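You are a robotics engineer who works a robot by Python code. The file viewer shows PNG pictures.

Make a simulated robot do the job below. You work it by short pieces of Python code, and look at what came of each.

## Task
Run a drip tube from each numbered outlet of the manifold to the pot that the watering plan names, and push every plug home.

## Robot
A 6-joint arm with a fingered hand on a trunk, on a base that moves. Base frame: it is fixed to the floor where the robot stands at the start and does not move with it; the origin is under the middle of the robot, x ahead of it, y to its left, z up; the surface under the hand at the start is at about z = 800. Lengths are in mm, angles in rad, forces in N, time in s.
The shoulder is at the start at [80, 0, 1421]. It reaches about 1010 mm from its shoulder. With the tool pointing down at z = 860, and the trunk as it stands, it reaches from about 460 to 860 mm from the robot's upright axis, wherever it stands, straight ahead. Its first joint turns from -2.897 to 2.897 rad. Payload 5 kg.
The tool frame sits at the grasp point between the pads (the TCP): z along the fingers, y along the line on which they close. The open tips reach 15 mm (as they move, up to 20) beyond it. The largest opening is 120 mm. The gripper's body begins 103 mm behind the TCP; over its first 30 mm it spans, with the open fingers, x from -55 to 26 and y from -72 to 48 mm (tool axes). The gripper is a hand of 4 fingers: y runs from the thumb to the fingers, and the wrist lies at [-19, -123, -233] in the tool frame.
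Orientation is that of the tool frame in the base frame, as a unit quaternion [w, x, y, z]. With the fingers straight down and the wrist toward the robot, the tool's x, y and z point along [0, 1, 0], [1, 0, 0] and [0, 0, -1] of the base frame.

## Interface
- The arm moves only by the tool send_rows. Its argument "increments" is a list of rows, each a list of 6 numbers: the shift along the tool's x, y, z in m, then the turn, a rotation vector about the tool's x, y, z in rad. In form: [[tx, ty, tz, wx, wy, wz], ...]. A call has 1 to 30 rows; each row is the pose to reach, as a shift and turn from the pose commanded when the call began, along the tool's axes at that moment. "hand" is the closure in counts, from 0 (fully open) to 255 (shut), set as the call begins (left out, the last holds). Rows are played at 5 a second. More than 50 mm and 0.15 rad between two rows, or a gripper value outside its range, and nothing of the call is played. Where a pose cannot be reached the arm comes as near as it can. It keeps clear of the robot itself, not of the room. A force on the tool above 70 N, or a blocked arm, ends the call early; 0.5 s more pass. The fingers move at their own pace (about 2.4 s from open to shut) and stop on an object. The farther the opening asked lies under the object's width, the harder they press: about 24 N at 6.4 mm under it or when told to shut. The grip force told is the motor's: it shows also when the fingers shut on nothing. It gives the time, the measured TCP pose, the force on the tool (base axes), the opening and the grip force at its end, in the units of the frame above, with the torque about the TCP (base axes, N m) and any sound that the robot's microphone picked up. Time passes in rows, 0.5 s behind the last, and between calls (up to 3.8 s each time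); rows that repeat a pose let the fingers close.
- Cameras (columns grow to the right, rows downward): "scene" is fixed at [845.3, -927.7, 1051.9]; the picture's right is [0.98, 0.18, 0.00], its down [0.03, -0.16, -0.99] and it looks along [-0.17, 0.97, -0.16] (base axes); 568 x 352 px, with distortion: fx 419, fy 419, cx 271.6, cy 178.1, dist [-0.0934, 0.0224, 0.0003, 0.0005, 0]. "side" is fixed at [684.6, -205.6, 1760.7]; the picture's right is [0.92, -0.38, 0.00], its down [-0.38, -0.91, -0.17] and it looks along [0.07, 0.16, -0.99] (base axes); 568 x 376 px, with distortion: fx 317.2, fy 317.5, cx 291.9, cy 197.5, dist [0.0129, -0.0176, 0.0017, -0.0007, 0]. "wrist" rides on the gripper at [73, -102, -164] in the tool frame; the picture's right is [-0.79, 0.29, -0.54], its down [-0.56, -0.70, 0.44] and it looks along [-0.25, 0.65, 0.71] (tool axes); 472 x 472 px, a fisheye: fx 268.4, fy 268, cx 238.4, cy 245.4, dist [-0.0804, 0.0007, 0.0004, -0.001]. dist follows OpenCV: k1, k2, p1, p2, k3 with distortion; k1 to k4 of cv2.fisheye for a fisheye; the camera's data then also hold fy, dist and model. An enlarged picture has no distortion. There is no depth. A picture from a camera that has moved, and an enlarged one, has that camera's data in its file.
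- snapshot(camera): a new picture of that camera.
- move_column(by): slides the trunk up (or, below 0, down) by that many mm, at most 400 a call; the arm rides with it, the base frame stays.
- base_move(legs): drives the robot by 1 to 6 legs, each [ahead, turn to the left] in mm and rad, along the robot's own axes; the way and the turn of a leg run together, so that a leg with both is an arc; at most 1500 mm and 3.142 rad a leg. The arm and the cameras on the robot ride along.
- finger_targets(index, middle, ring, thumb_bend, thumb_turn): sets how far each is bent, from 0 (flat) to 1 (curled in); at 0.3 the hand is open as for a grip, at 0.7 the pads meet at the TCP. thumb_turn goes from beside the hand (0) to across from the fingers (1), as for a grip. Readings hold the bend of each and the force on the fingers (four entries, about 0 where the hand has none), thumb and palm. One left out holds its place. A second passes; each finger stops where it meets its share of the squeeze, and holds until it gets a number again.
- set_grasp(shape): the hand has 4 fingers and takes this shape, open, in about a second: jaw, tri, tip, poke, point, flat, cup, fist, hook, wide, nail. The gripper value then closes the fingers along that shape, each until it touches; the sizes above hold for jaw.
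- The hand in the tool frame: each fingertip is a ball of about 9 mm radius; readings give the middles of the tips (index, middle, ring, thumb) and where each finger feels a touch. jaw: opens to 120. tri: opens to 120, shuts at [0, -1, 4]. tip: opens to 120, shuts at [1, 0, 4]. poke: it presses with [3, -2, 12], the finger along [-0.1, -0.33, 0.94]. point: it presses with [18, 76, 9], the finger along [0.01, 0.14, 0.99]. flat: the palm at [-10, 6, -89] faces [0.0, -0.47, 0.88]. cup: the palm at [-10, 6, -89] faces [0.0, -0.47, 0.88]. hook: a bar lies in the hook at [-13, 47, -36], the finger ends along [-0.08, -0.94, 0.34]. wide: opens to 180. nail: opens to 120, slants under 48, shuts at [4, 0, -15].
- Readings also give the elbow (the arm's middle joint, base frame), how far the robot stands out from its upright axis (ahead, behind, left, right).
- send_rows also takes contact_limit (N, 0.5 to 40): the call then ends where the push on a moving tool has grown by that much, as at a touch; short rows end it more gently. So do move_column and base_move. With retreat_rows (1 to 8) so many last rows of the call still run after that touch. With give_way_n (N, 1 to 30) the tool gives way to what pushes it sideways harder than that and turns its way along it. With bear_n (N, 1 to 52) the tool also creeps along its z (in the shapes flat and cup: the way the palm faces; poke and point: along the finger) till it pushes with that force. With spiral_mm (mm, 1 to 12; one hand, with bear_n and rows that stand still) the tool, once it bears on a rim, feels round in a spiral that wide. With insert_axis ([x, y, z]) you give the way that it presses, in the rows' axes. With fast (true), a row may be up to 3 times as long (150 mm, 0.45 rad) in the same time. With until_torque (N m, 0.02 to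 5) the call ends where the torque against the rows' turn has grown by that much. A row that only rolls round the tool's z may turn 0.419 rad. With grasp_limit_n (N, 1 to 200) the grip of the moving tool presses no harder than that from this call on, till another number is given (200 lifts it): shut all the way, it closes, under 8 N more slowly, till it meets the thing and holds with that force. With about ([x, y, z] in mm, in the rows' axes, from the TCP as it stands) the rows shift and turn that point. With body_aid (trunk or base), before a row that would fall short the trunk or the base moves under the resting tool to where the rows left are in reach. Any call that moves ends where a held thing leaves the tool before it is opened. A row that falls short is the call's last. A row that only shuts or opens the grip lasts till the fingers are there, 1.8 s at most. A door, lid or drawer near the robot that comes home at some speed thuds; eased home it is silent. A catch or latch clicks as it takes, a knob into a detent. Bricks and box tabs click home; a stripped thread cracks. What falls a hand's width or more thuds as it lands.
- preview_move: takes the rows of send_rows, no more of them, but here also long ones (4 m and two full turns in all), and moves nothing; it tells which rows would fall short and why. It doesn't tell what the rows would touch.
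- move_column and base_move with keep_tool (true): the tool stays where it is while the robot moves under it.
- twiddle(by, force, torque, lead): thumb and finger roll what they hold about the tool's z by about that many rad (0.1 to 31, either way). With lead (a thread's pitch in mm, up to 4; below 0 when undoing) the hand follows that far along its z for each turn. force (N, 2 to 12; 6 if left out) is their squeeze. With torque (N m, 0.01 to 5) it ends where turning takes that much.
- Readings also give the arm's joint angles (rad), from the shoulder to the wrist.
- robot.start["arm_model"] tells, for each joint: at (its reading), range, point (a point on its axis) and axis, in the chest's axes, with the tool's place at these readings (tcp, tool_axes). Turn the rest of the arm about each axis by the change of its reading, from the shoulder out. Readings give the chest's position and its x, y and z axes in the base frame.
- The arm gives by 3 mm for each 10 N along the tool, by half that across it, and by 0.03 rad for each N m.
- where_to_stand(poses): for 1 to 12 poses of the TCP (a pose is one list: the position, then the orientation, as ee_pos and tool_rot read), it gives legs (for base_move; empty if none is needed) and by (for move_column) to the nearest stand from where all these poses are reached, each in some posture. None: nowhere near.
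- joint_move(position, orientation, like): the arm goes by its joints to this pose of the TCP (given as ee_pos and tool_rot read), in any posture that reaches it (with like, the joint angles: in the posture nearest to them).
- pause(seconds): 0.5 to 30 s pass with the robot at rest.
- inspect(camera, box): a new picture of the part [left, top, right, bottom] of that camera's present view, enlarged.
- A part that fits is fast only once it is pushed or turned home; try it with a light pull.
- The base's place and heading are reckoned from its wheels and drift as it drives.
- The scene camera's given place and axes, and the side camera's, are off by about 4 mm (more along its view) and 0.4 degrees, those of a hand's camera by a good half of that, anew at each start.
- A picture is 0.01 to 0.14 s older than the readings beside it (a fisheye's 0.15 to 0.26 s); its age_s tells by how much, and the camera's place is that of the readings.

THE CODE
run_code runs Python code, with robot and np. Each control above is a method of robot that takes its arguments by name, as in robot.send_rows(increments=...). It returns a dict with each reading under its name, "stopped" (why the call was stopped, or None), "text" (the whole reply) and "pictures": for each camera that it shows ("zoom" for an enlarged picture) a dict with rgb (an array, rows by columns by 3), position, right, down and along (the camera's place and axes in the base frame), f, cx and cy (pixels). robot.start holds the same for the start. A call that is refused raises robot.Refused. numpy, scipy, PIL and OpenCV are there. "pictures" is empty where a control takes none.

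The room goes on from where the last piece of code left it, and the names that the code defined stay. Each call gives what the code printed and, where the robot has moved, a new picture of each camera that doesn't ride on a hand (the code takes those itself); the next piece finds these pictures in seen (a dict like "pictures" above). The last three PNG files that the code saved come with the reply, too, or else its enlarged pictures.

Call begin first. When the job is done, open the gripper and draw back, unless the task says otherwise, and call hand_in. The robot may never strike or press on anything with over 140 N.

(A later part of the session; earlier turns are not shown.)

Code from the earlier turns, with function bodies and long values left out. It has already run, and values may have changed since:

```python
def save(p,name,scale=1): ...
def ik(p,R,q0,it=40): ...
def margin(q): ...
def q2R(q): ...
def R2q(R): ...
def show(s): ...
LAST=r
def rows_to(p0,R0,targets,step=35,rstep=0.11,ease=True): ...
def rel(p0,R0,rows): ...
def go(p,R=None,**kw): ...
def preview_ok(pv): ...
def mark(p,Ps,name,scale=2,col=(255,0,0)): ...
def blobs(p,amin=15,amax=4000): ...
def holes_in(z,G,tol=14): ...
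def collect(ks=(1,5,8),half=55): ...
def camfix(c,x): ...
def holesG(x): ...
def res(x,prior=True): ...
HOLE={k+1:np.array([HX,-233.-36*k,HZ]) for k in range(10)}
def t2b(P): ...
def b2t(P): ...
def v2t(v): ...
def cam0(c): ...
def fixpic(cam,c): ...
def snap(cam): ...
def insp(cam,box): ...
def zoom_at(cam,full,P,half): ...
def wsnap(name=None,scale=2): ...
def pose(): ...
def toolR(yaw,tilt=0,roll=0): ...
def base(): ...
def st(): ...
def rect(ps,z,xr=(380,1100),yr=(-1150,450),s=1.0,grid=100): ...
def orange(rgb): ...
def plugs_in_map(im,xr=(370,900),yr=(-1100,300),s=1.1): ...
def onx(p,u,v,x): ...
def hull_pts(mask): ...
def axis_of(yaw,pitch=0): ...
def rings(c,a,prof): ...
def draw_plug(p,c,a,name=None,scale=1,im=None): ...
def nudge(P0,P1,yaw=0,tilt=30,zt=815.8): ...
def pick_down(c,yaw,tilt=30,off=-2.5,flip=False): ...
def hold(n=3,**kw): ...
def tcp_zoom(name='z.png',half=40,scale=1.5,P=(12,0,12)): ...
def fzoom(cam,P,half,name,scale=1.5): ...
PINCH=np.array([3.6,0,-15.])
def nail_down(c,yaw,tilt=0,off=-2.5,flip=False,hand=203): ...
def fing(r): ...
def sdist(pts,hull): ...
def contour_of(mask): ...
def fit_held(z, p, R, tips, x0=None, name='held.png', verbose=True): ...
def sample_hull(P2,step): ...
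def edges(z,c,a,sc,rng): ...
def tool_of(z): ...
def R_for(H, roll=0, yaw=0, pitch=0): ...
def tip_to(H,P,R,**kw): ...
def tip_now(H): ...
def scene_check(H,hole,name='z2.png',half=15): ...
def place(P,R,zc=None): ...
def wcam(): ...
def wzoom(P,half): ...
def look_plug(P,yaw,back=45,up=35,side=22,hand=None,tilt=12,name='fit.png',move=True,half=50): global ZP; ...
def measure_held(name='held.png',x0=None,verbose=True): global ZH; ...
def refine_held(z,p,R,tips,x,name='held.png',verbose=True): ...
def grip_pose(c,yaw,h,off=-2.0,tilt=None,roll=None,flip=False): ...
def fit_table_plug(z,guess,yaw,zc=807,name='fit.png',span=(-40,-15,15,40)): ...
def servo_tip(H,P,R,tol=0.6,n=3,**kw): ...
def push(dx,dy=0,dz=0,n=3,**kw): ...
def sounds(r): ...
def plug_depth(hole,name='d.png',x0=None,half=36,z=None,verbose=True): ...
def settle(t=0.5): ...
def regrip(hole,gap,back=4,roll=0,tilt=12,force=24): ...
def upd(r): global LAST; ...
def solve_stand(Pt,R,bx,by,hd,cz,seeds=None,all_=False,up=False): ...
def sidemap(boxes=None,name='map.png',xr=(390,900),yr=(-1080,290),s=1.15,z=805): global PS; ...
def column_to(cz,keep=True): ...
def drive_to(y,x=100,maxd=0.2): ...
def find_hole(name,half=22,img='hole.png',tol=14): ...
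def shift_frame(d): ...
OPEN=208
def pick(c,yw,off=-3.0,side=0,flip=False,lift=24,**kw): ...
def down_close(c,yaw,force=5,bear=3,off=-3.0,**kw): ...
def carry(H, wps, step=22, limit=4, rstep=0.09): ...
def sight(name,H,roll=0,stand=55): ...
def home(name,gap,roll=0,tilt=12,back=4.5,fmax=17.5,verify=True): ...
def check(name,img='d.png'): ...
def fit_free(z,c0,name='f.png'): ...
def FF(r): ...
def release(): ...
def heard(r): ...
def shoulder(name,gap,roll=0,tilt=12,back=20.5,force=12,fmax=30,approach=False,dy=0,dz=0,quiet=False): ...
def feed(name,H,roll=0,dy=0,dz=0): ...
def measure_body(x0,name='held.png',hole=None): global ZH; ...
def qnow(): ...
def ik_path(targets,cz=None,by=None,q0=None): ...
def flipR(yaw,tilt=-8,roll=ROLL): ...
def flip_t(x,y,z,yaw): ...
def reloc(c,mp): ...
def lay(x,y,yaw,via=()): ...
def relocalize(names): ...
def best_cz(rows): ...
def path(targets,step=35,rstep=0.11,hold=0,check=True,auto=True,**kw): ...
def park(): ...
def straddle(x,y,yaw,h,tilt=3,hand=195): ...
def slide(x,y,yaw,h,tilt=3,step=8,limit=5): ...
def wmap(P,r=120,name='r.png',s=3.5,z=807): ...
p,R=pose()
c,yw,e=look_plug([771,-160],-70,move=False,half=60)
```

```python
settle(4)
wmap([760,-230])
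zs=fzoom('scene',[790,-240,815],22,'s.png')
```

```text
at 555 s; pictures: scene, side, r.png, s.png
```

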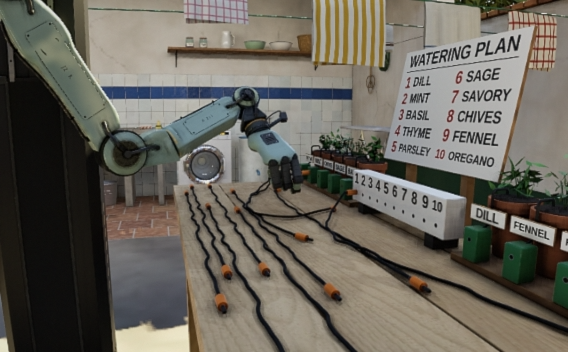

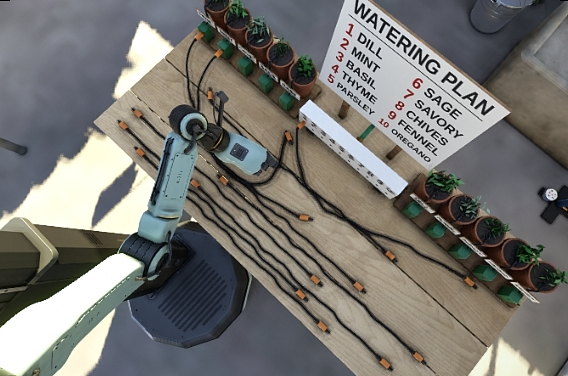

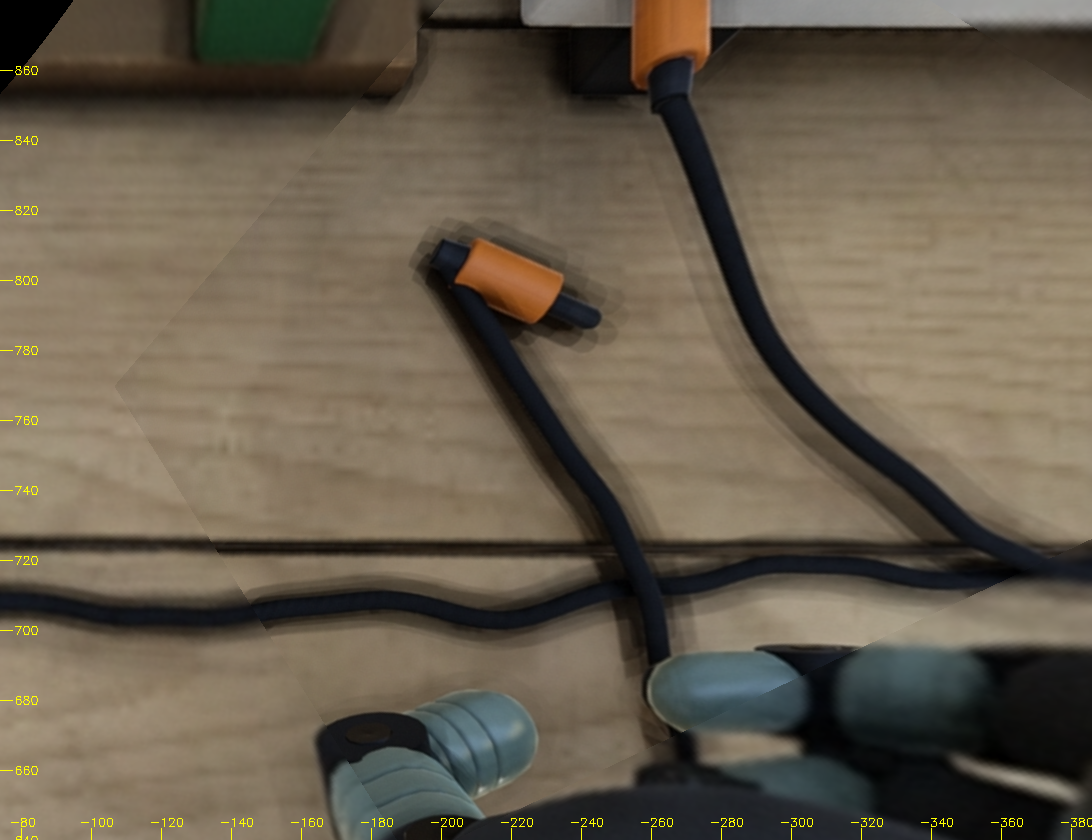

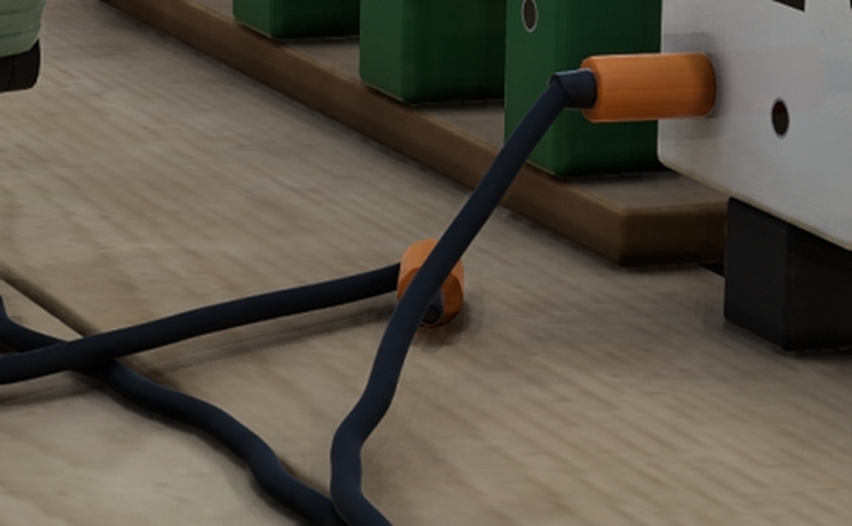

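```python
straddle(738,-244,25,8,tilt=2,hand=210)
r=go(*grip_pose([738,-244],25,-4,0,tilt=2,roll=-1.5),step=1.5,contact_limit=2.5);print(pose()[0]+pose()[1]@PINCH);fing(r)
z=tcp_zoom('z0.png',P=(10,0,-10))
r=hold(8,hand=255,grasp_limit_n=5,bear_n=3);st();fing(r)
p,R=pose();go(p+[-8,12,45],R,step=7);settle(1.5);fing(LAST);st()
wsnap('w.png');zs=fzoom('scene',[780,-220,835],25,'s.png')
```

```text
straddle at [ 737.5 -244.   817.6] False
[ 738.2 -244.4  808.7]
  ff [0.7, 0.0, 0.0, 0.0, 0.3, 0.0] tips [4.3, 20.1, -15.4] [3.3, -21.3, -17.1] touch [[9.5, 14.5, -5.1], None, None, None]
t 563 tcp [ 735.5 -246.3  793.8] yaw 24.9 tilt 2.0 F [-0.8  0.6  1.7] open 0.0 gf 5.2 q [-1.81, 0.51, 1.29, -0.65, -1.6, 1.29] base 101 -194 -90.2 cz 1318.9
  ff [0.9, 0.0, 0.0, 0.0, 1.9, 0.0] tips [7.1, 6.4, -14.3] [2.7, -13.5, -16.1] touch [[8.8, 2.8, -4.0], None, None, [-1.1, -6.4, -5.8]]
  ff [0.1, 0.0, 0.0, 0.0, 0.0, 0.0] tips [7.1, 6.4, -14.3] [2.7, -13.5, -16.1] touch None
t 566 tcp [ 725.9 -233.4  837.3] yaw 24.9 tilt 1.9 F [ 0.   0.8 -0.3] open 0.0 gf 5.1 q [-1.84, 0.52, 1.41, -0.66, -1.72, 1.23] base 101 -194 -90.2 cz 1318.9
at 566 s; pictures: scene, side, z0.png, w.png, s.png
```

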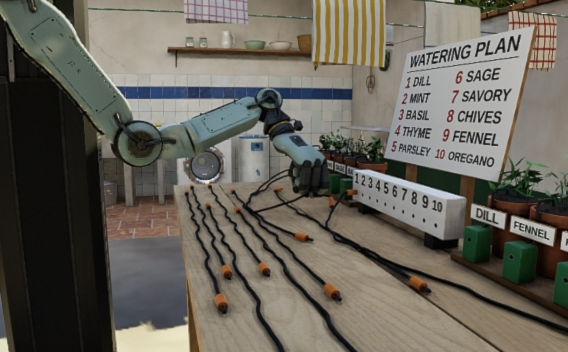

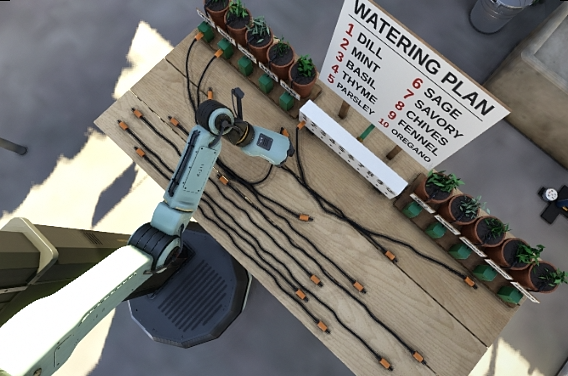

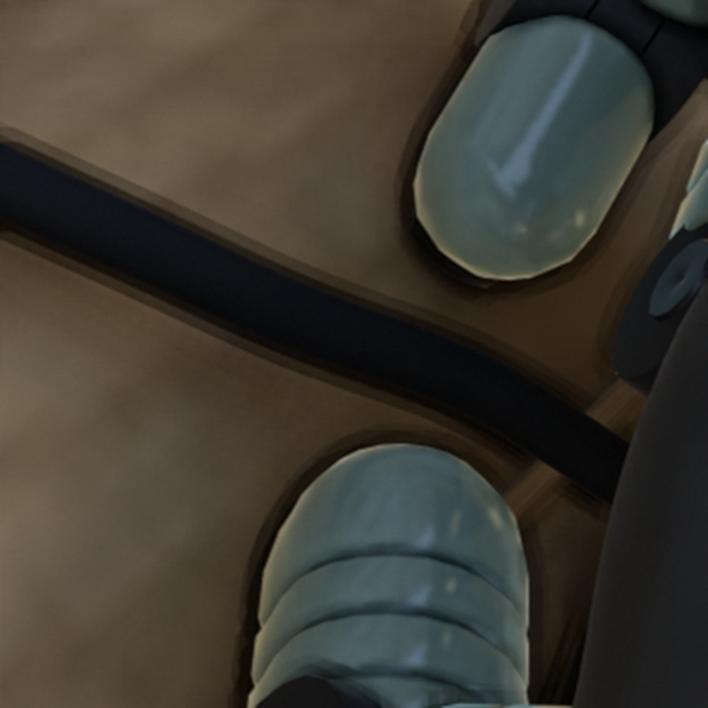

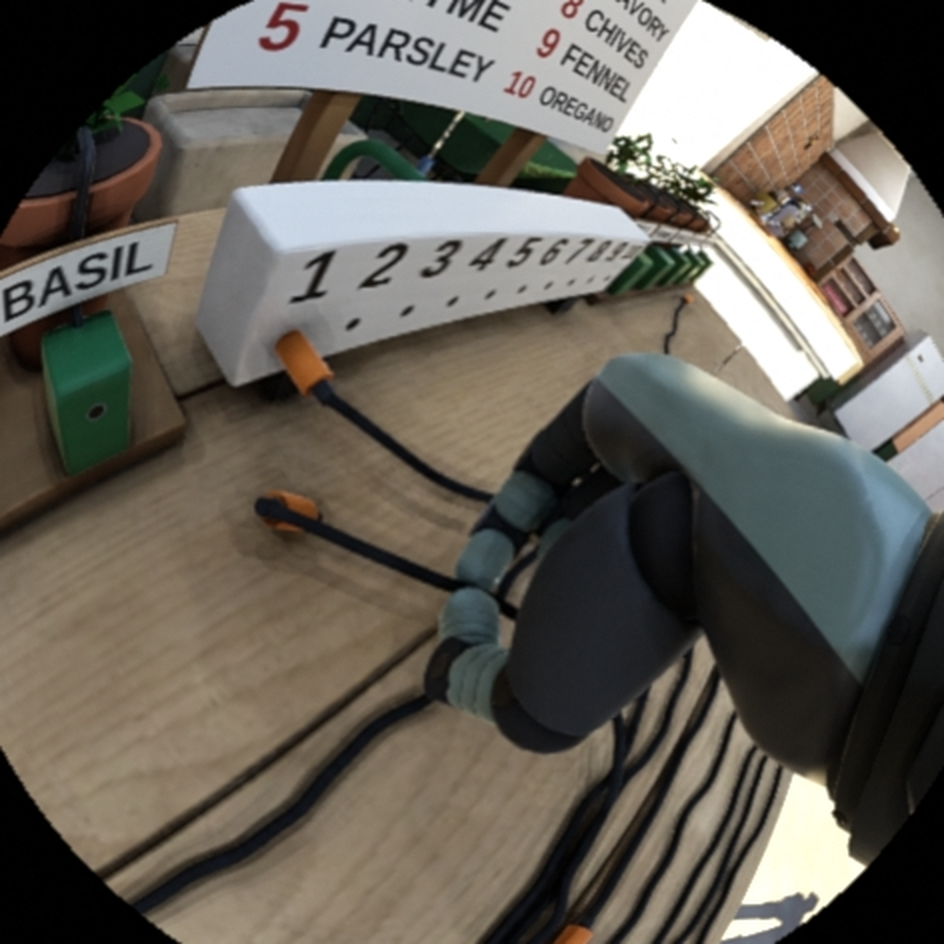

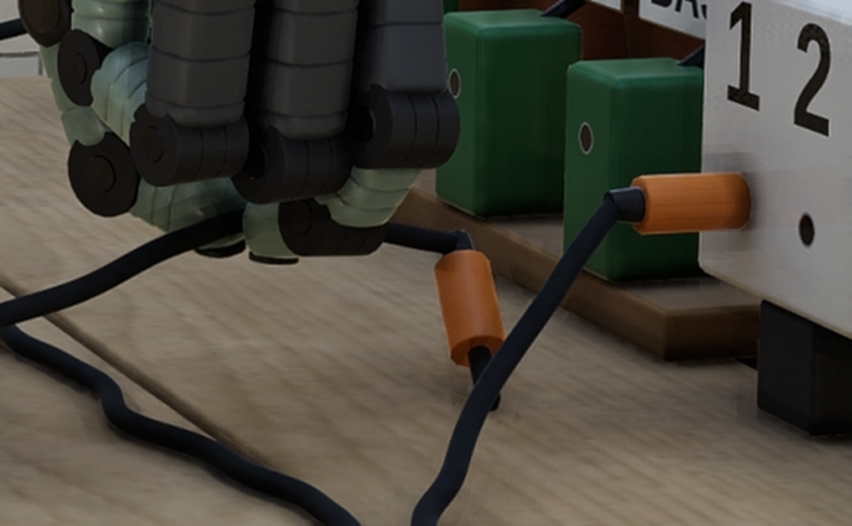

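```python
p,R=pose();go(p+[-15,40,30],R,step=7);zs=fzoom('scene',[775,-180,850],25,'s0.png');settle(3);st()
zs=fzoom('scene',[775,-180,850],25,'s1.png');wsnap('w.png');
```

```text
t 572 tcp [ 713.  -194.   867.6] yaw 24.9 tilt 1.9 F [-0.3 -0.5 -0.4] open 0.0 gf 5.3 q [-1.91, 0.53, 1.47, -0.69, -1.82, 1.24] base 101 -194 -90.2 cz 1318.9
at 572 s; pictures: scene, side, s0.png, s1.png, w.png
```

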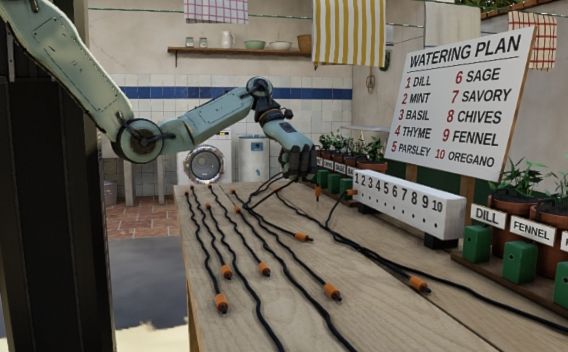

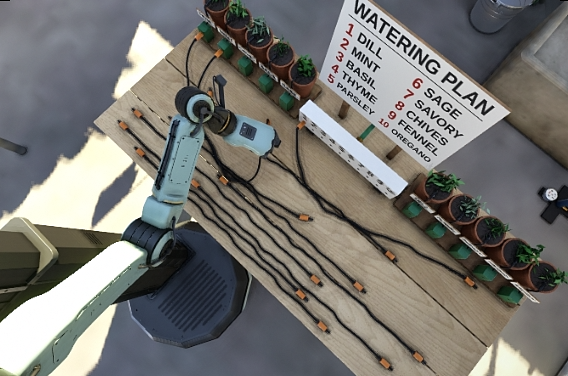

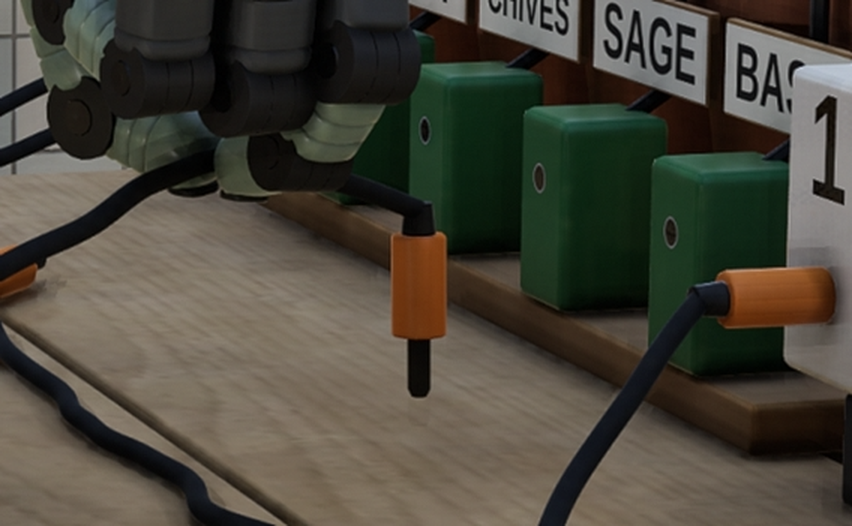

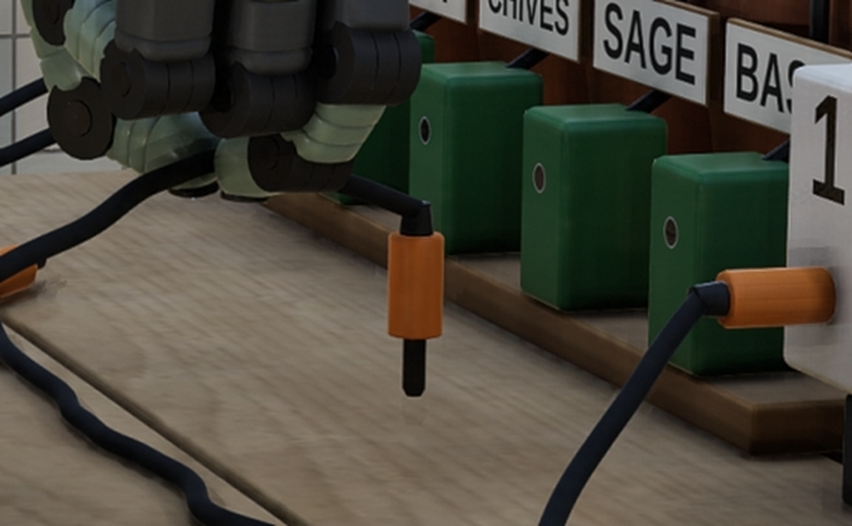

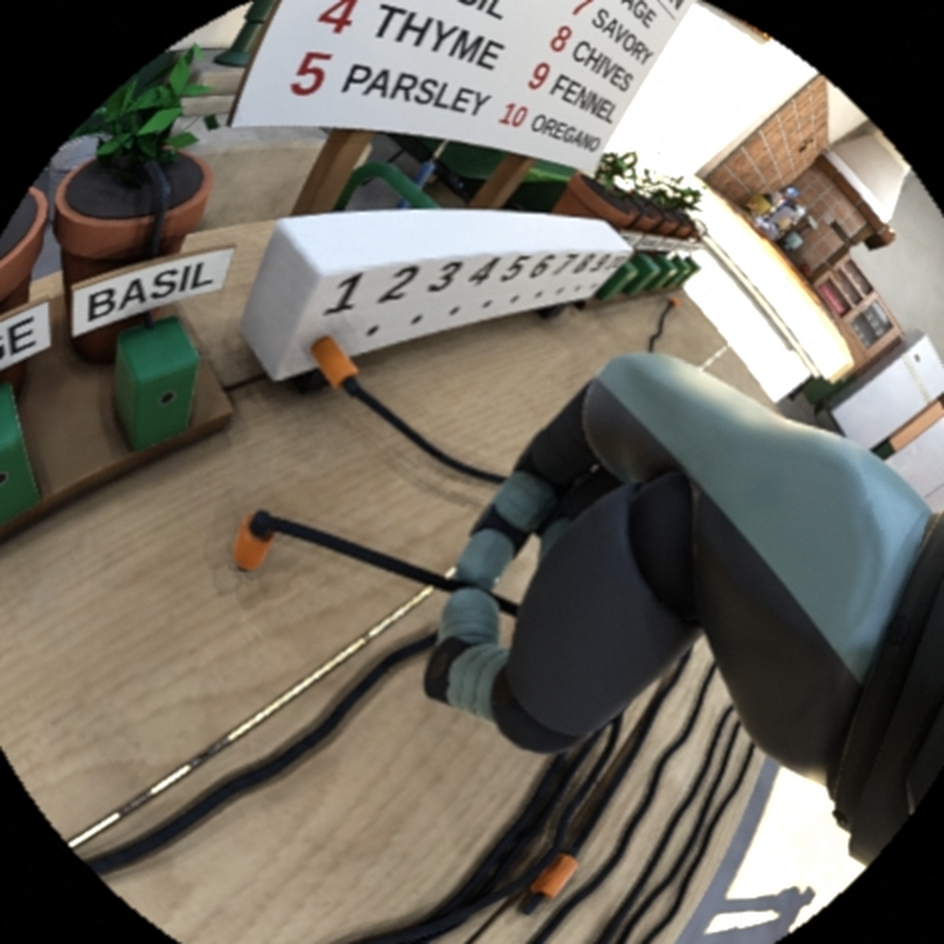

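```python
def gp(x,y,z,yaw,tilt=2): return grip_pose([x,y],yaw,z-810.5,0,tilt=tilt,roll=-1.5)
path([gp(732,-135,880,20)],step=6);settle(2)
path([gp(732,-135,866,20),gp(715,-141,860,20),gp(697,-148,845,20),gp(684,-152,828,20),gp(678,-154,816,20)],step=4);st()
wmap([740,-150],r=100)
```

```text
t 582 tcp [ 675.9 -155.   800.1] yaw 19.7 tilt 1.9 F [ 0.  -0.6 -0.5] open 0.0 gf 4.9 q [-2.0, 0.47, 1.37, -0.69, -1.81, 1.48] base 101 -194 -90.2 cz 1318.9
at 583 s; pictures: scene, side, r.png
```

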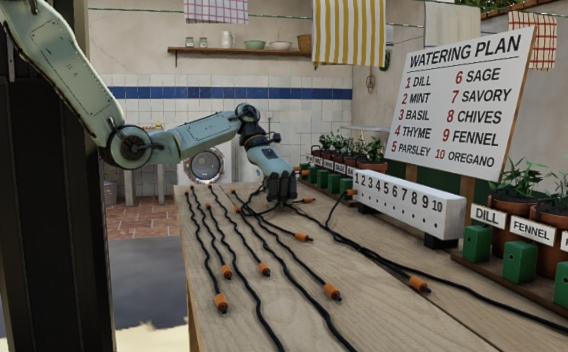

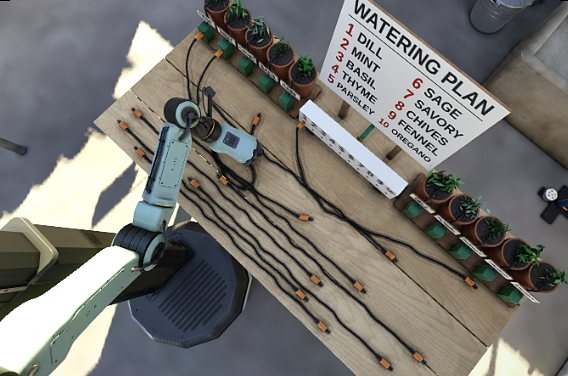

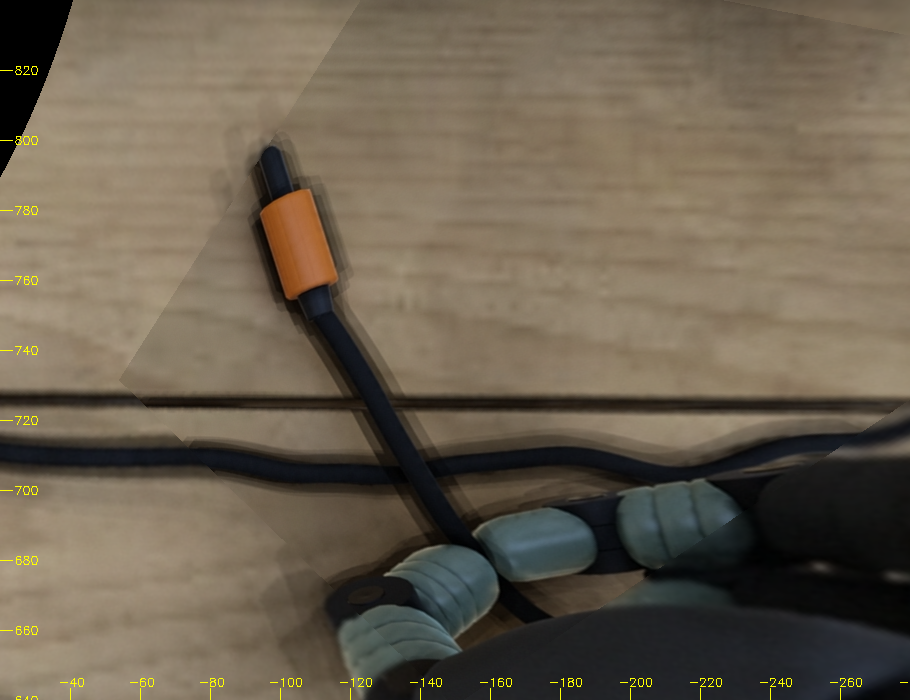

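```python
settle(3)
go(*gp(678,-154,812.5,20),step=2,contact_limit=2)
r=hold(3,hand=OPEN);p,R=pose();go(p+[0,0,10],R,step=3)
c,yw,e=look_plug([770,-120],17,half=60);print(LAST['time'],c,yw,e)
settle(2);c,yw,e=look_plug(c,yw,move=False);print(LAST['time'],c,yw,e)
wmap([750,-160],r=100)
```

```text
590.8 [ 747.6 -104.6  807. ] -44.06636160392577 0.20398064262983343
593.3 [ 747.6 -104.5  807. ] -43.97432941968914 0.19655142430742134
at 594 s; pictures: scene, side, fit.png, r.png
```

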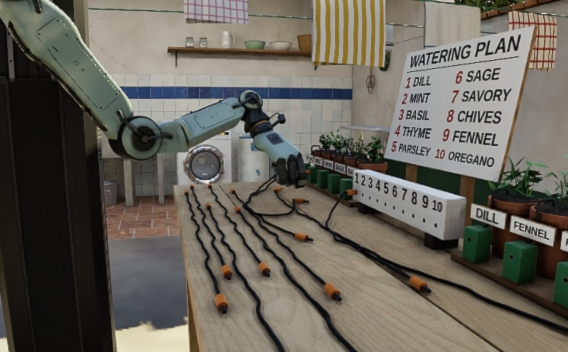

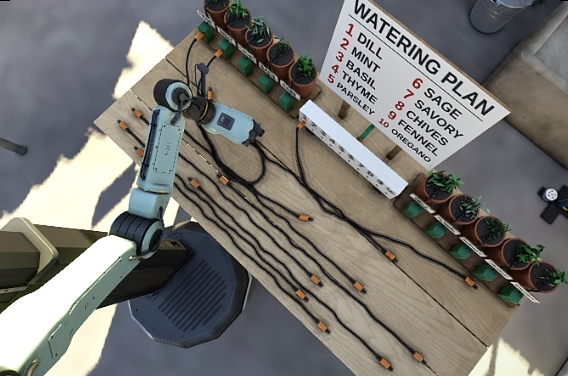

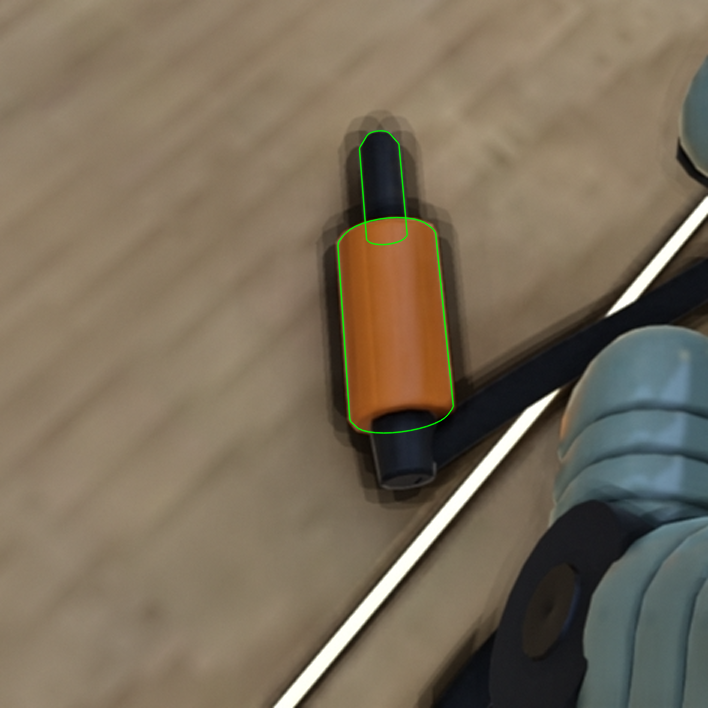

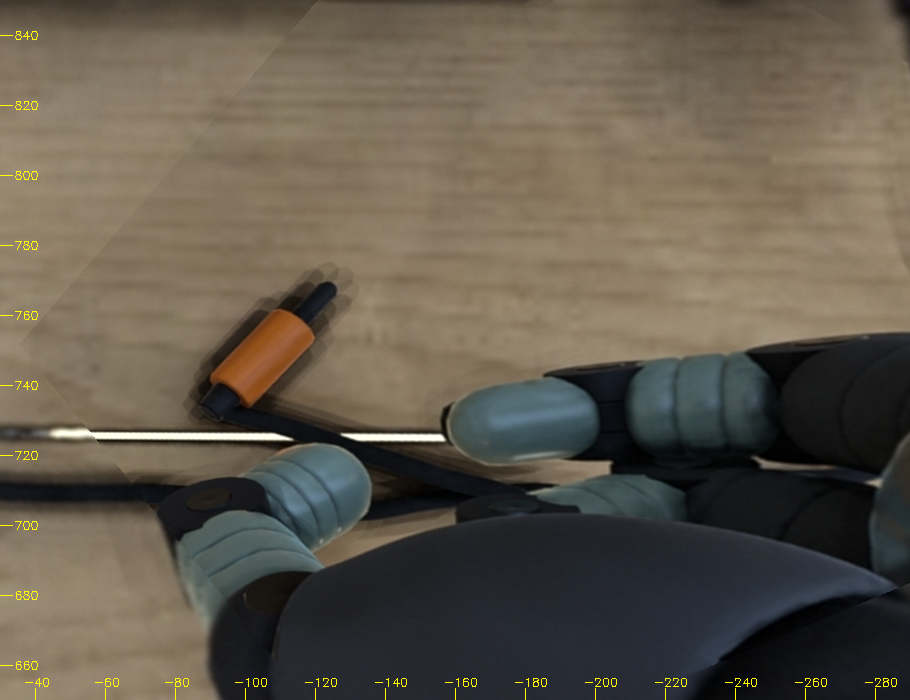

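```python
park();sidemap([[150,40,330,170],[180,100,360,230]],xr=(450,880),yr=(-480,260),s=2);
zs=fzoom('scene',[680,-170,810],30,'s1.png')
```

```text
[(746, -105, 134, 329), (731, 62, 48, 360), (643, -427, 121, 320), (590, 82, 92, 315), (561, -168, 92, 323), (529, 191, 89, 139), (494, -110, 90, 329), (472, 191, 88, 212), (453, 84, 90, 129)]
at 599 s; pictures: scene, side, map.png, s1.png
```

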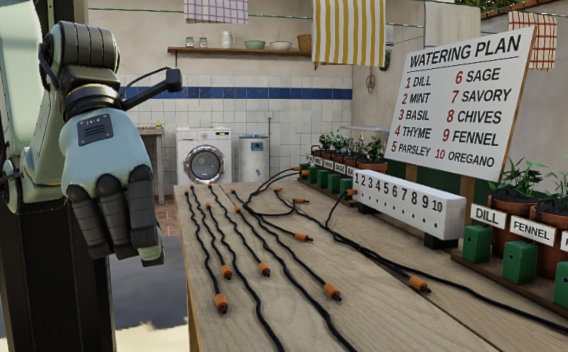

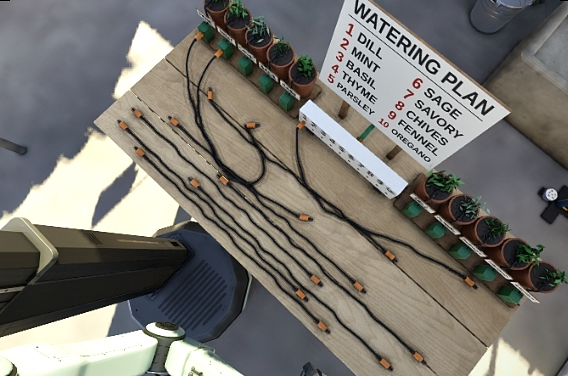

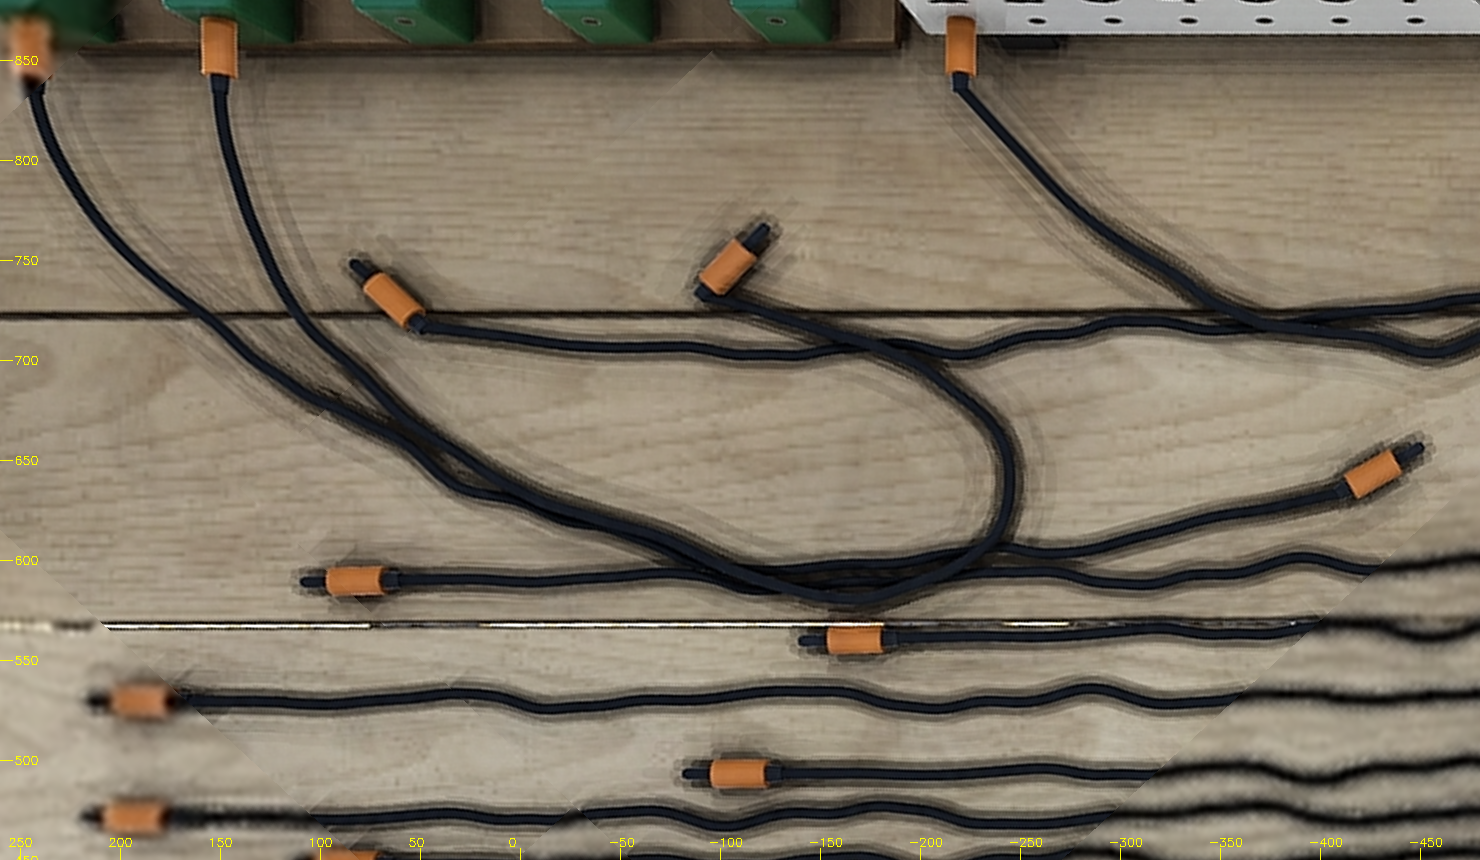

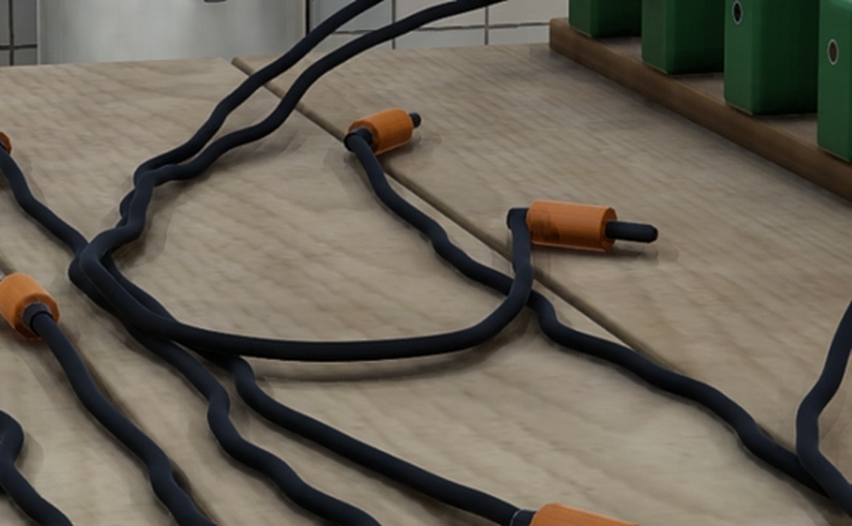

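```python
drive_to(-110);column_to(1260)
path([(np.array([600,-330,885.]),toolR(15,15)),(np.array([690,-200,875.]),toolR(15,20))],step=45,rstep=0.13);settle(0.7)
relocalize([2,3])
c,yw,e=look_plug([746,-105],-45,move=False);print(c,yw,e)
a=axis_of(yw);rl=c-21*a
straddle(rl[0]+34,c[1]-15,0,4,hand=168)
slide(rl[0]+36,rl[1]+12+21,0,4,step=4)
slide(rl[0]+36,rl[1]+12+10,0,4,step=4)
p,R=pose();go(p+[-10,0,35],R,step=10)
c,yw,e=look_plug(rl+21*axis_of(15),15,hand=OPEN);print(c,yw,e)
```

```text
base [  99.9 -107.8  -90.6]
  hole 2 [-0.5 -1.3  0. ] size 7.6 ray [0.55, -0.53, -0.65]
  hole 3 [-0.5 -1.2  0. ] size 7.6 ray [0.52, -0.6, -0.61]
  dth 0.00 deg base [ 100.3 -106.6  -90.5]
[ 747.3 -104.   807. ] -43.973415091044444 0.18790633767518292
  straddle at [ 766.9 -119.1  815.8] False
  slid to [766.3 -56.6 813.4] [-0.7 -0.5  0.4] False
  slid to [768.8 -68.3 815.3] [-0.2  0.5  0.3] False
[745.8 -84.3 807. ] 34.00734386580268 0.16087717852249733
at 617 s; pictures: scene, side, fit.png
```

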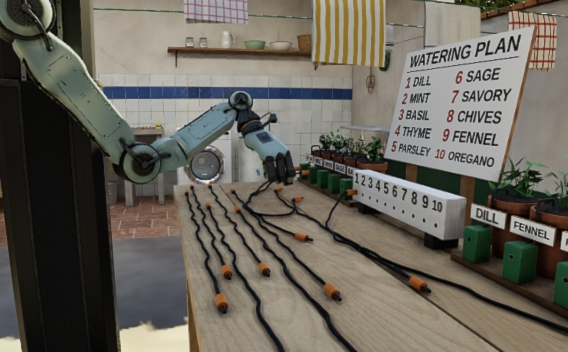

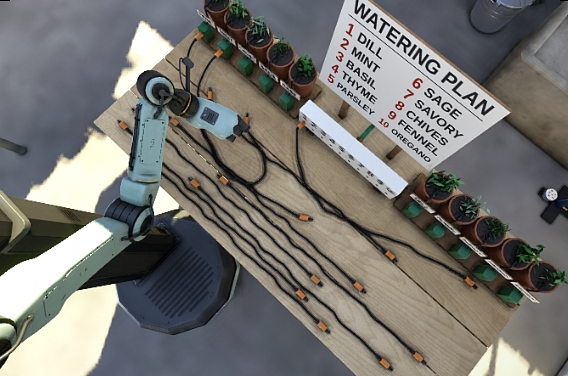

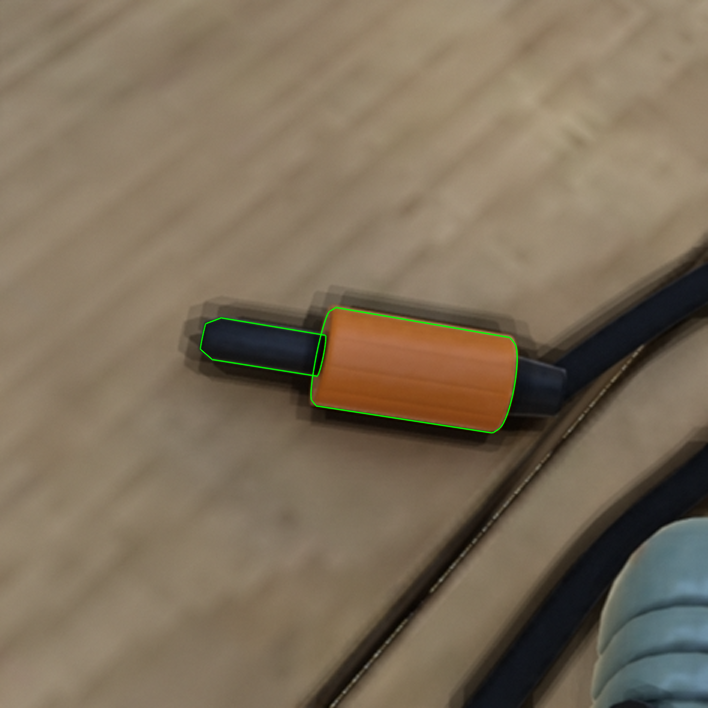

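```python
TILT=7;ROLL=-2
def pick2(c,yw,force=11,**kw):
    pick(c,yw,**kw);r=hold(3,hand=255,grasp_limit_n=force);H=measure_held('h0.png');print('  gf',LAST['grip_force']);return H
H=pick2(c,yw,off=-2)
carry(H,[(745,-100,860,25),(745,-268,865,0)],limit=None);st()
H=sight(2,H,roll=10);st()
wsnap('w.png');zs=fzoom('scene',[780,-260,845],25,'s1.png')
```

```text
down: pinch height 809.2 [None, None, None, [-2.4, -14.4, -5.7]]
  ff [3.2, 0.0, 0.0, 0.0, 3.2, 0.0] tips [5.4, 11.7, -15.5] [2.3, -15.5, -17.2] touch [[4.0, 4.8, -15.2], None, None, [4.0, -8.4, -15.7]]
  opening 9.7
  t 626.7 held c [  6.6  -2.1 -11.8] yaw -9.6 pitch -7.4 tip [35.  -6.9 -8. ] n 55 71 err 0.08 tips [5.5, 11.8, -14.3] [2.3, -15.5, -17.2]
  gf 11.1
t 630 tcp [ 740.1 -270.6  853.7] yaw -9.5 tilt 7.5 F [-0.   0.4 -0.5] open 7.3 gf 10.7 q [-1.66, 0.69, 1.33, -0.72, -1.96, 1.56] base 100 -107 -90.5 cz 1259.8
  hole 2 [0.1 0.8 0. ] size 7.5 ray [0.29, -0.3, -0.91]
  t 631.3 held c [  7.1  -2.4 -12.2] yaw -9.6 pitch -6.6 tip [35.5 -7.2 -8.9] n 46 72 err 0.07 tips [5.5, 11.8, -14.3] [2.3, -15.5, -17.2]
t 631 tcp [ 767.5 -264.8  834.7] yaw -9.3 tilt 17.4 F [-0.4 -0.7 -0.2] open 7.3 gf 11.1 q [-1.6, 0.63, 1.41, -0.51, -1.82, 1.71] base 100 -107 -90.5 cz 1259.8
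at 631 s; pictures: scene, side, h0.png, w.png, s1.png
```

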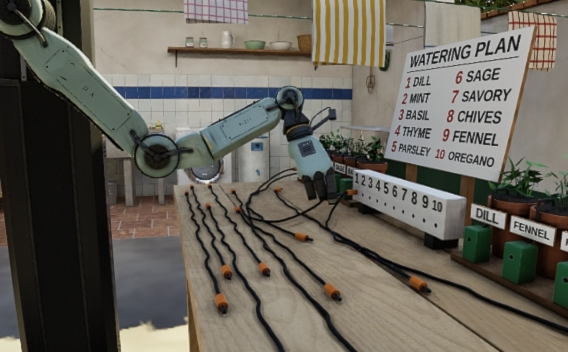

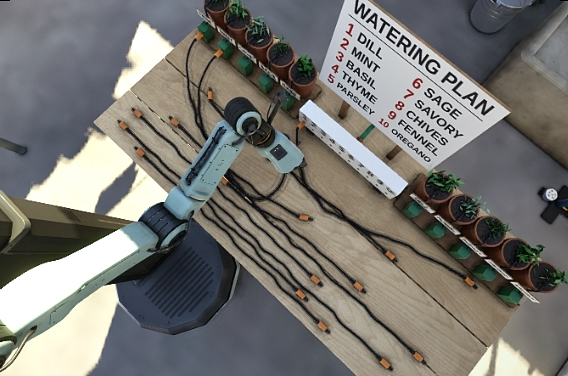

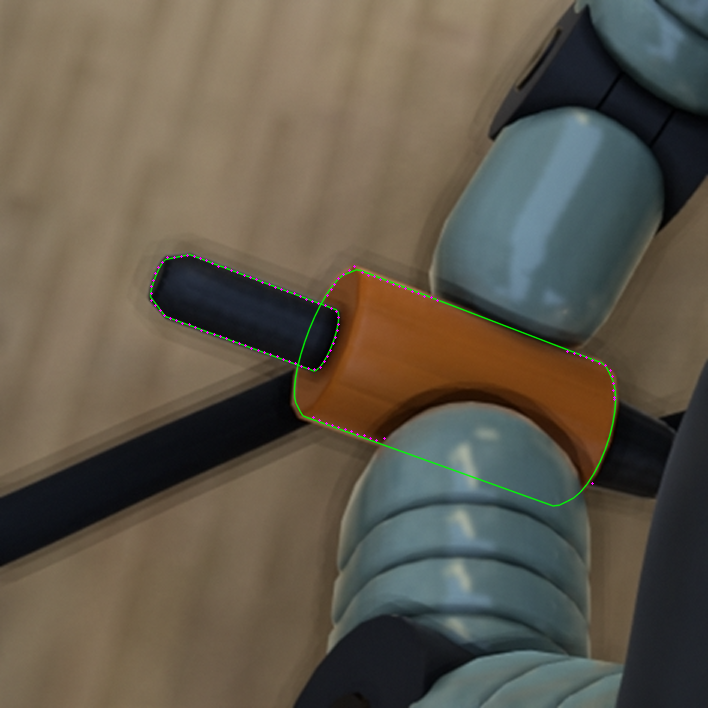

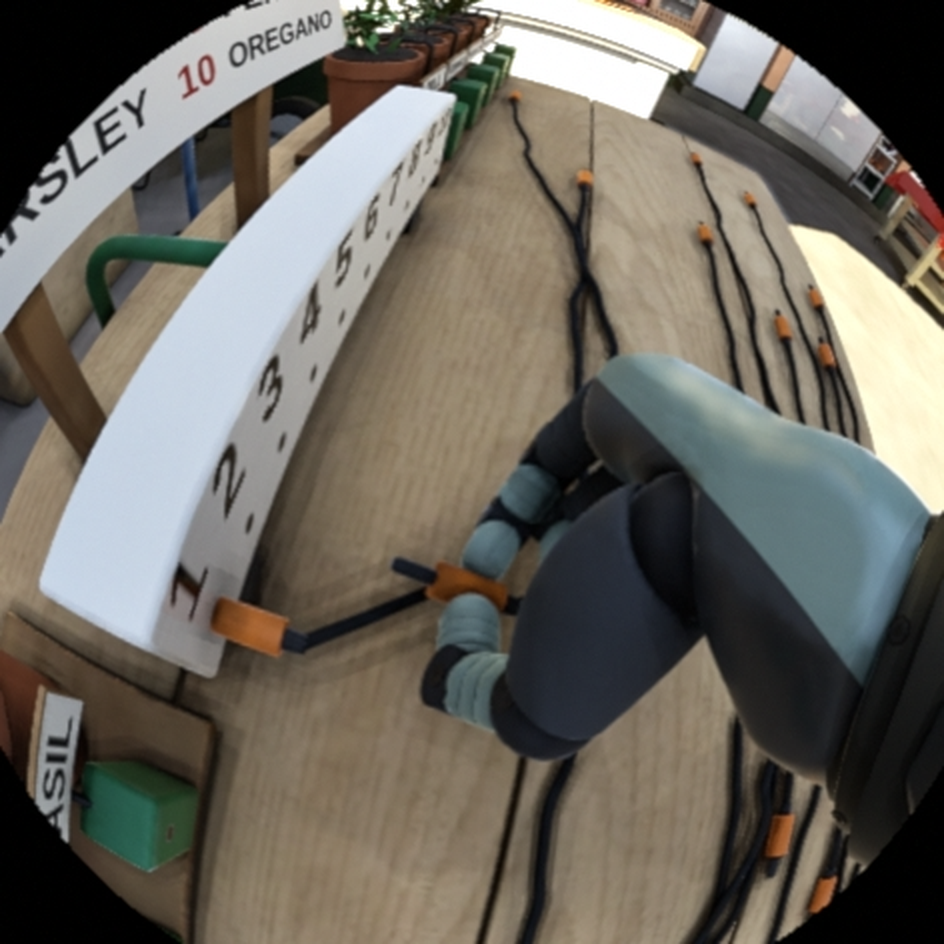

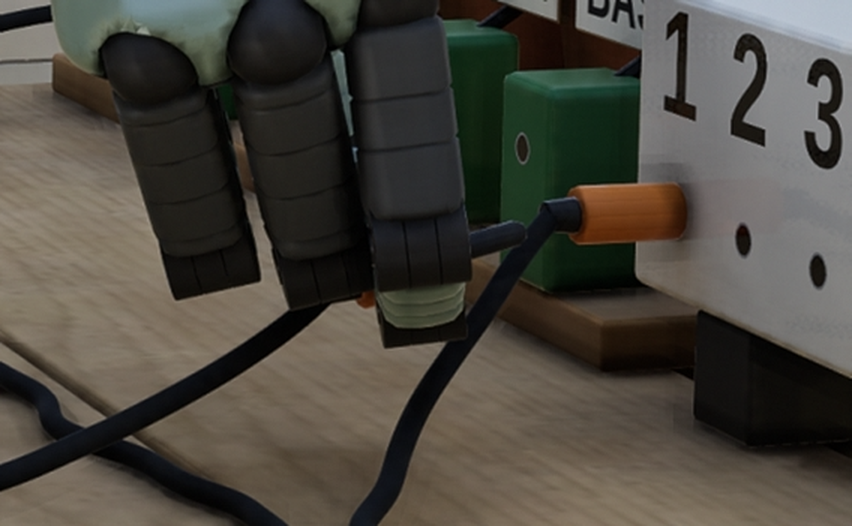

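```python
def feed(name,H,roll=0,dy=0,dz=0,depth=11.5,limit=5):
    hole=HOLE[name]+[0,dy,dz]
    R=R_for(H,roll);r=tip_to(H,hole-[22,0,0],R,step=12,rstep=0.07,contact_limit=4)
    H=measure_held('h0.png',x0=H['x']);R=R_for(H,roll)
    e=servo_tip(H,hole-[4,0,0],R,step=5,rstep=0.05,contact_limit=4);print('  at -4: err',e,FF(LAST))
    r=push(depth-(tip_now(H)-hole)[0],n=12,contact_limit=limit);d=tip_now(H)-hole;print('  fed: depth',d,'F',FF(r),'stopped' if r['stopped'] else '','gf',r['grip_force'])
    return H,d[0]
H,d=feed(2,H,roll=24);st();fing(LAST)
z=tcp_zoom('z1.png',P=(10,0,-10),half=60);zs=fzoom('scene',HOLE[2]-[25,0,0],18,'s1.png')
```

```text
t 632.9 held c [  6.7  -2.1 -11.7] yaw -8.9 pitch -7.7 tip [35.1 -6.6 -7.8] n 49 71 err 0.07 tips [5.5, 11.8, -14.3] [2.3, -15.5, -17.2]
  at -4: err [-0.6  0.  -0.1] [ 0.4  0.7 -0.2]
  fed: depth [10.9 -0.7 -1.4] F [-4.2 -0.  -0.6]  gf 11.2
t 637 tcp [ 830.5 -265.   836.7] yaw -9.9 tilt 3.7 F [-3.6 -0.3 -0.7] open 7.4 gf 11.2 q [-1.5, 0.98, 0.8, -0.24, -1.74, 1.66] base 100 -107 -90.5 cz 1260.3
  ff [8.2, 0.0, 0.1, 0.1, 8.0, 0.1] tips [5.1, 12.2, -13.7] [1.7, -15.1, -16.7] touch [[3.9, 5.0, -14.4], None, None, [3.6, -7.8, -15.1]]
at 637 s; pictures: scene, side, h0.png, z1.png, s1.png
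```

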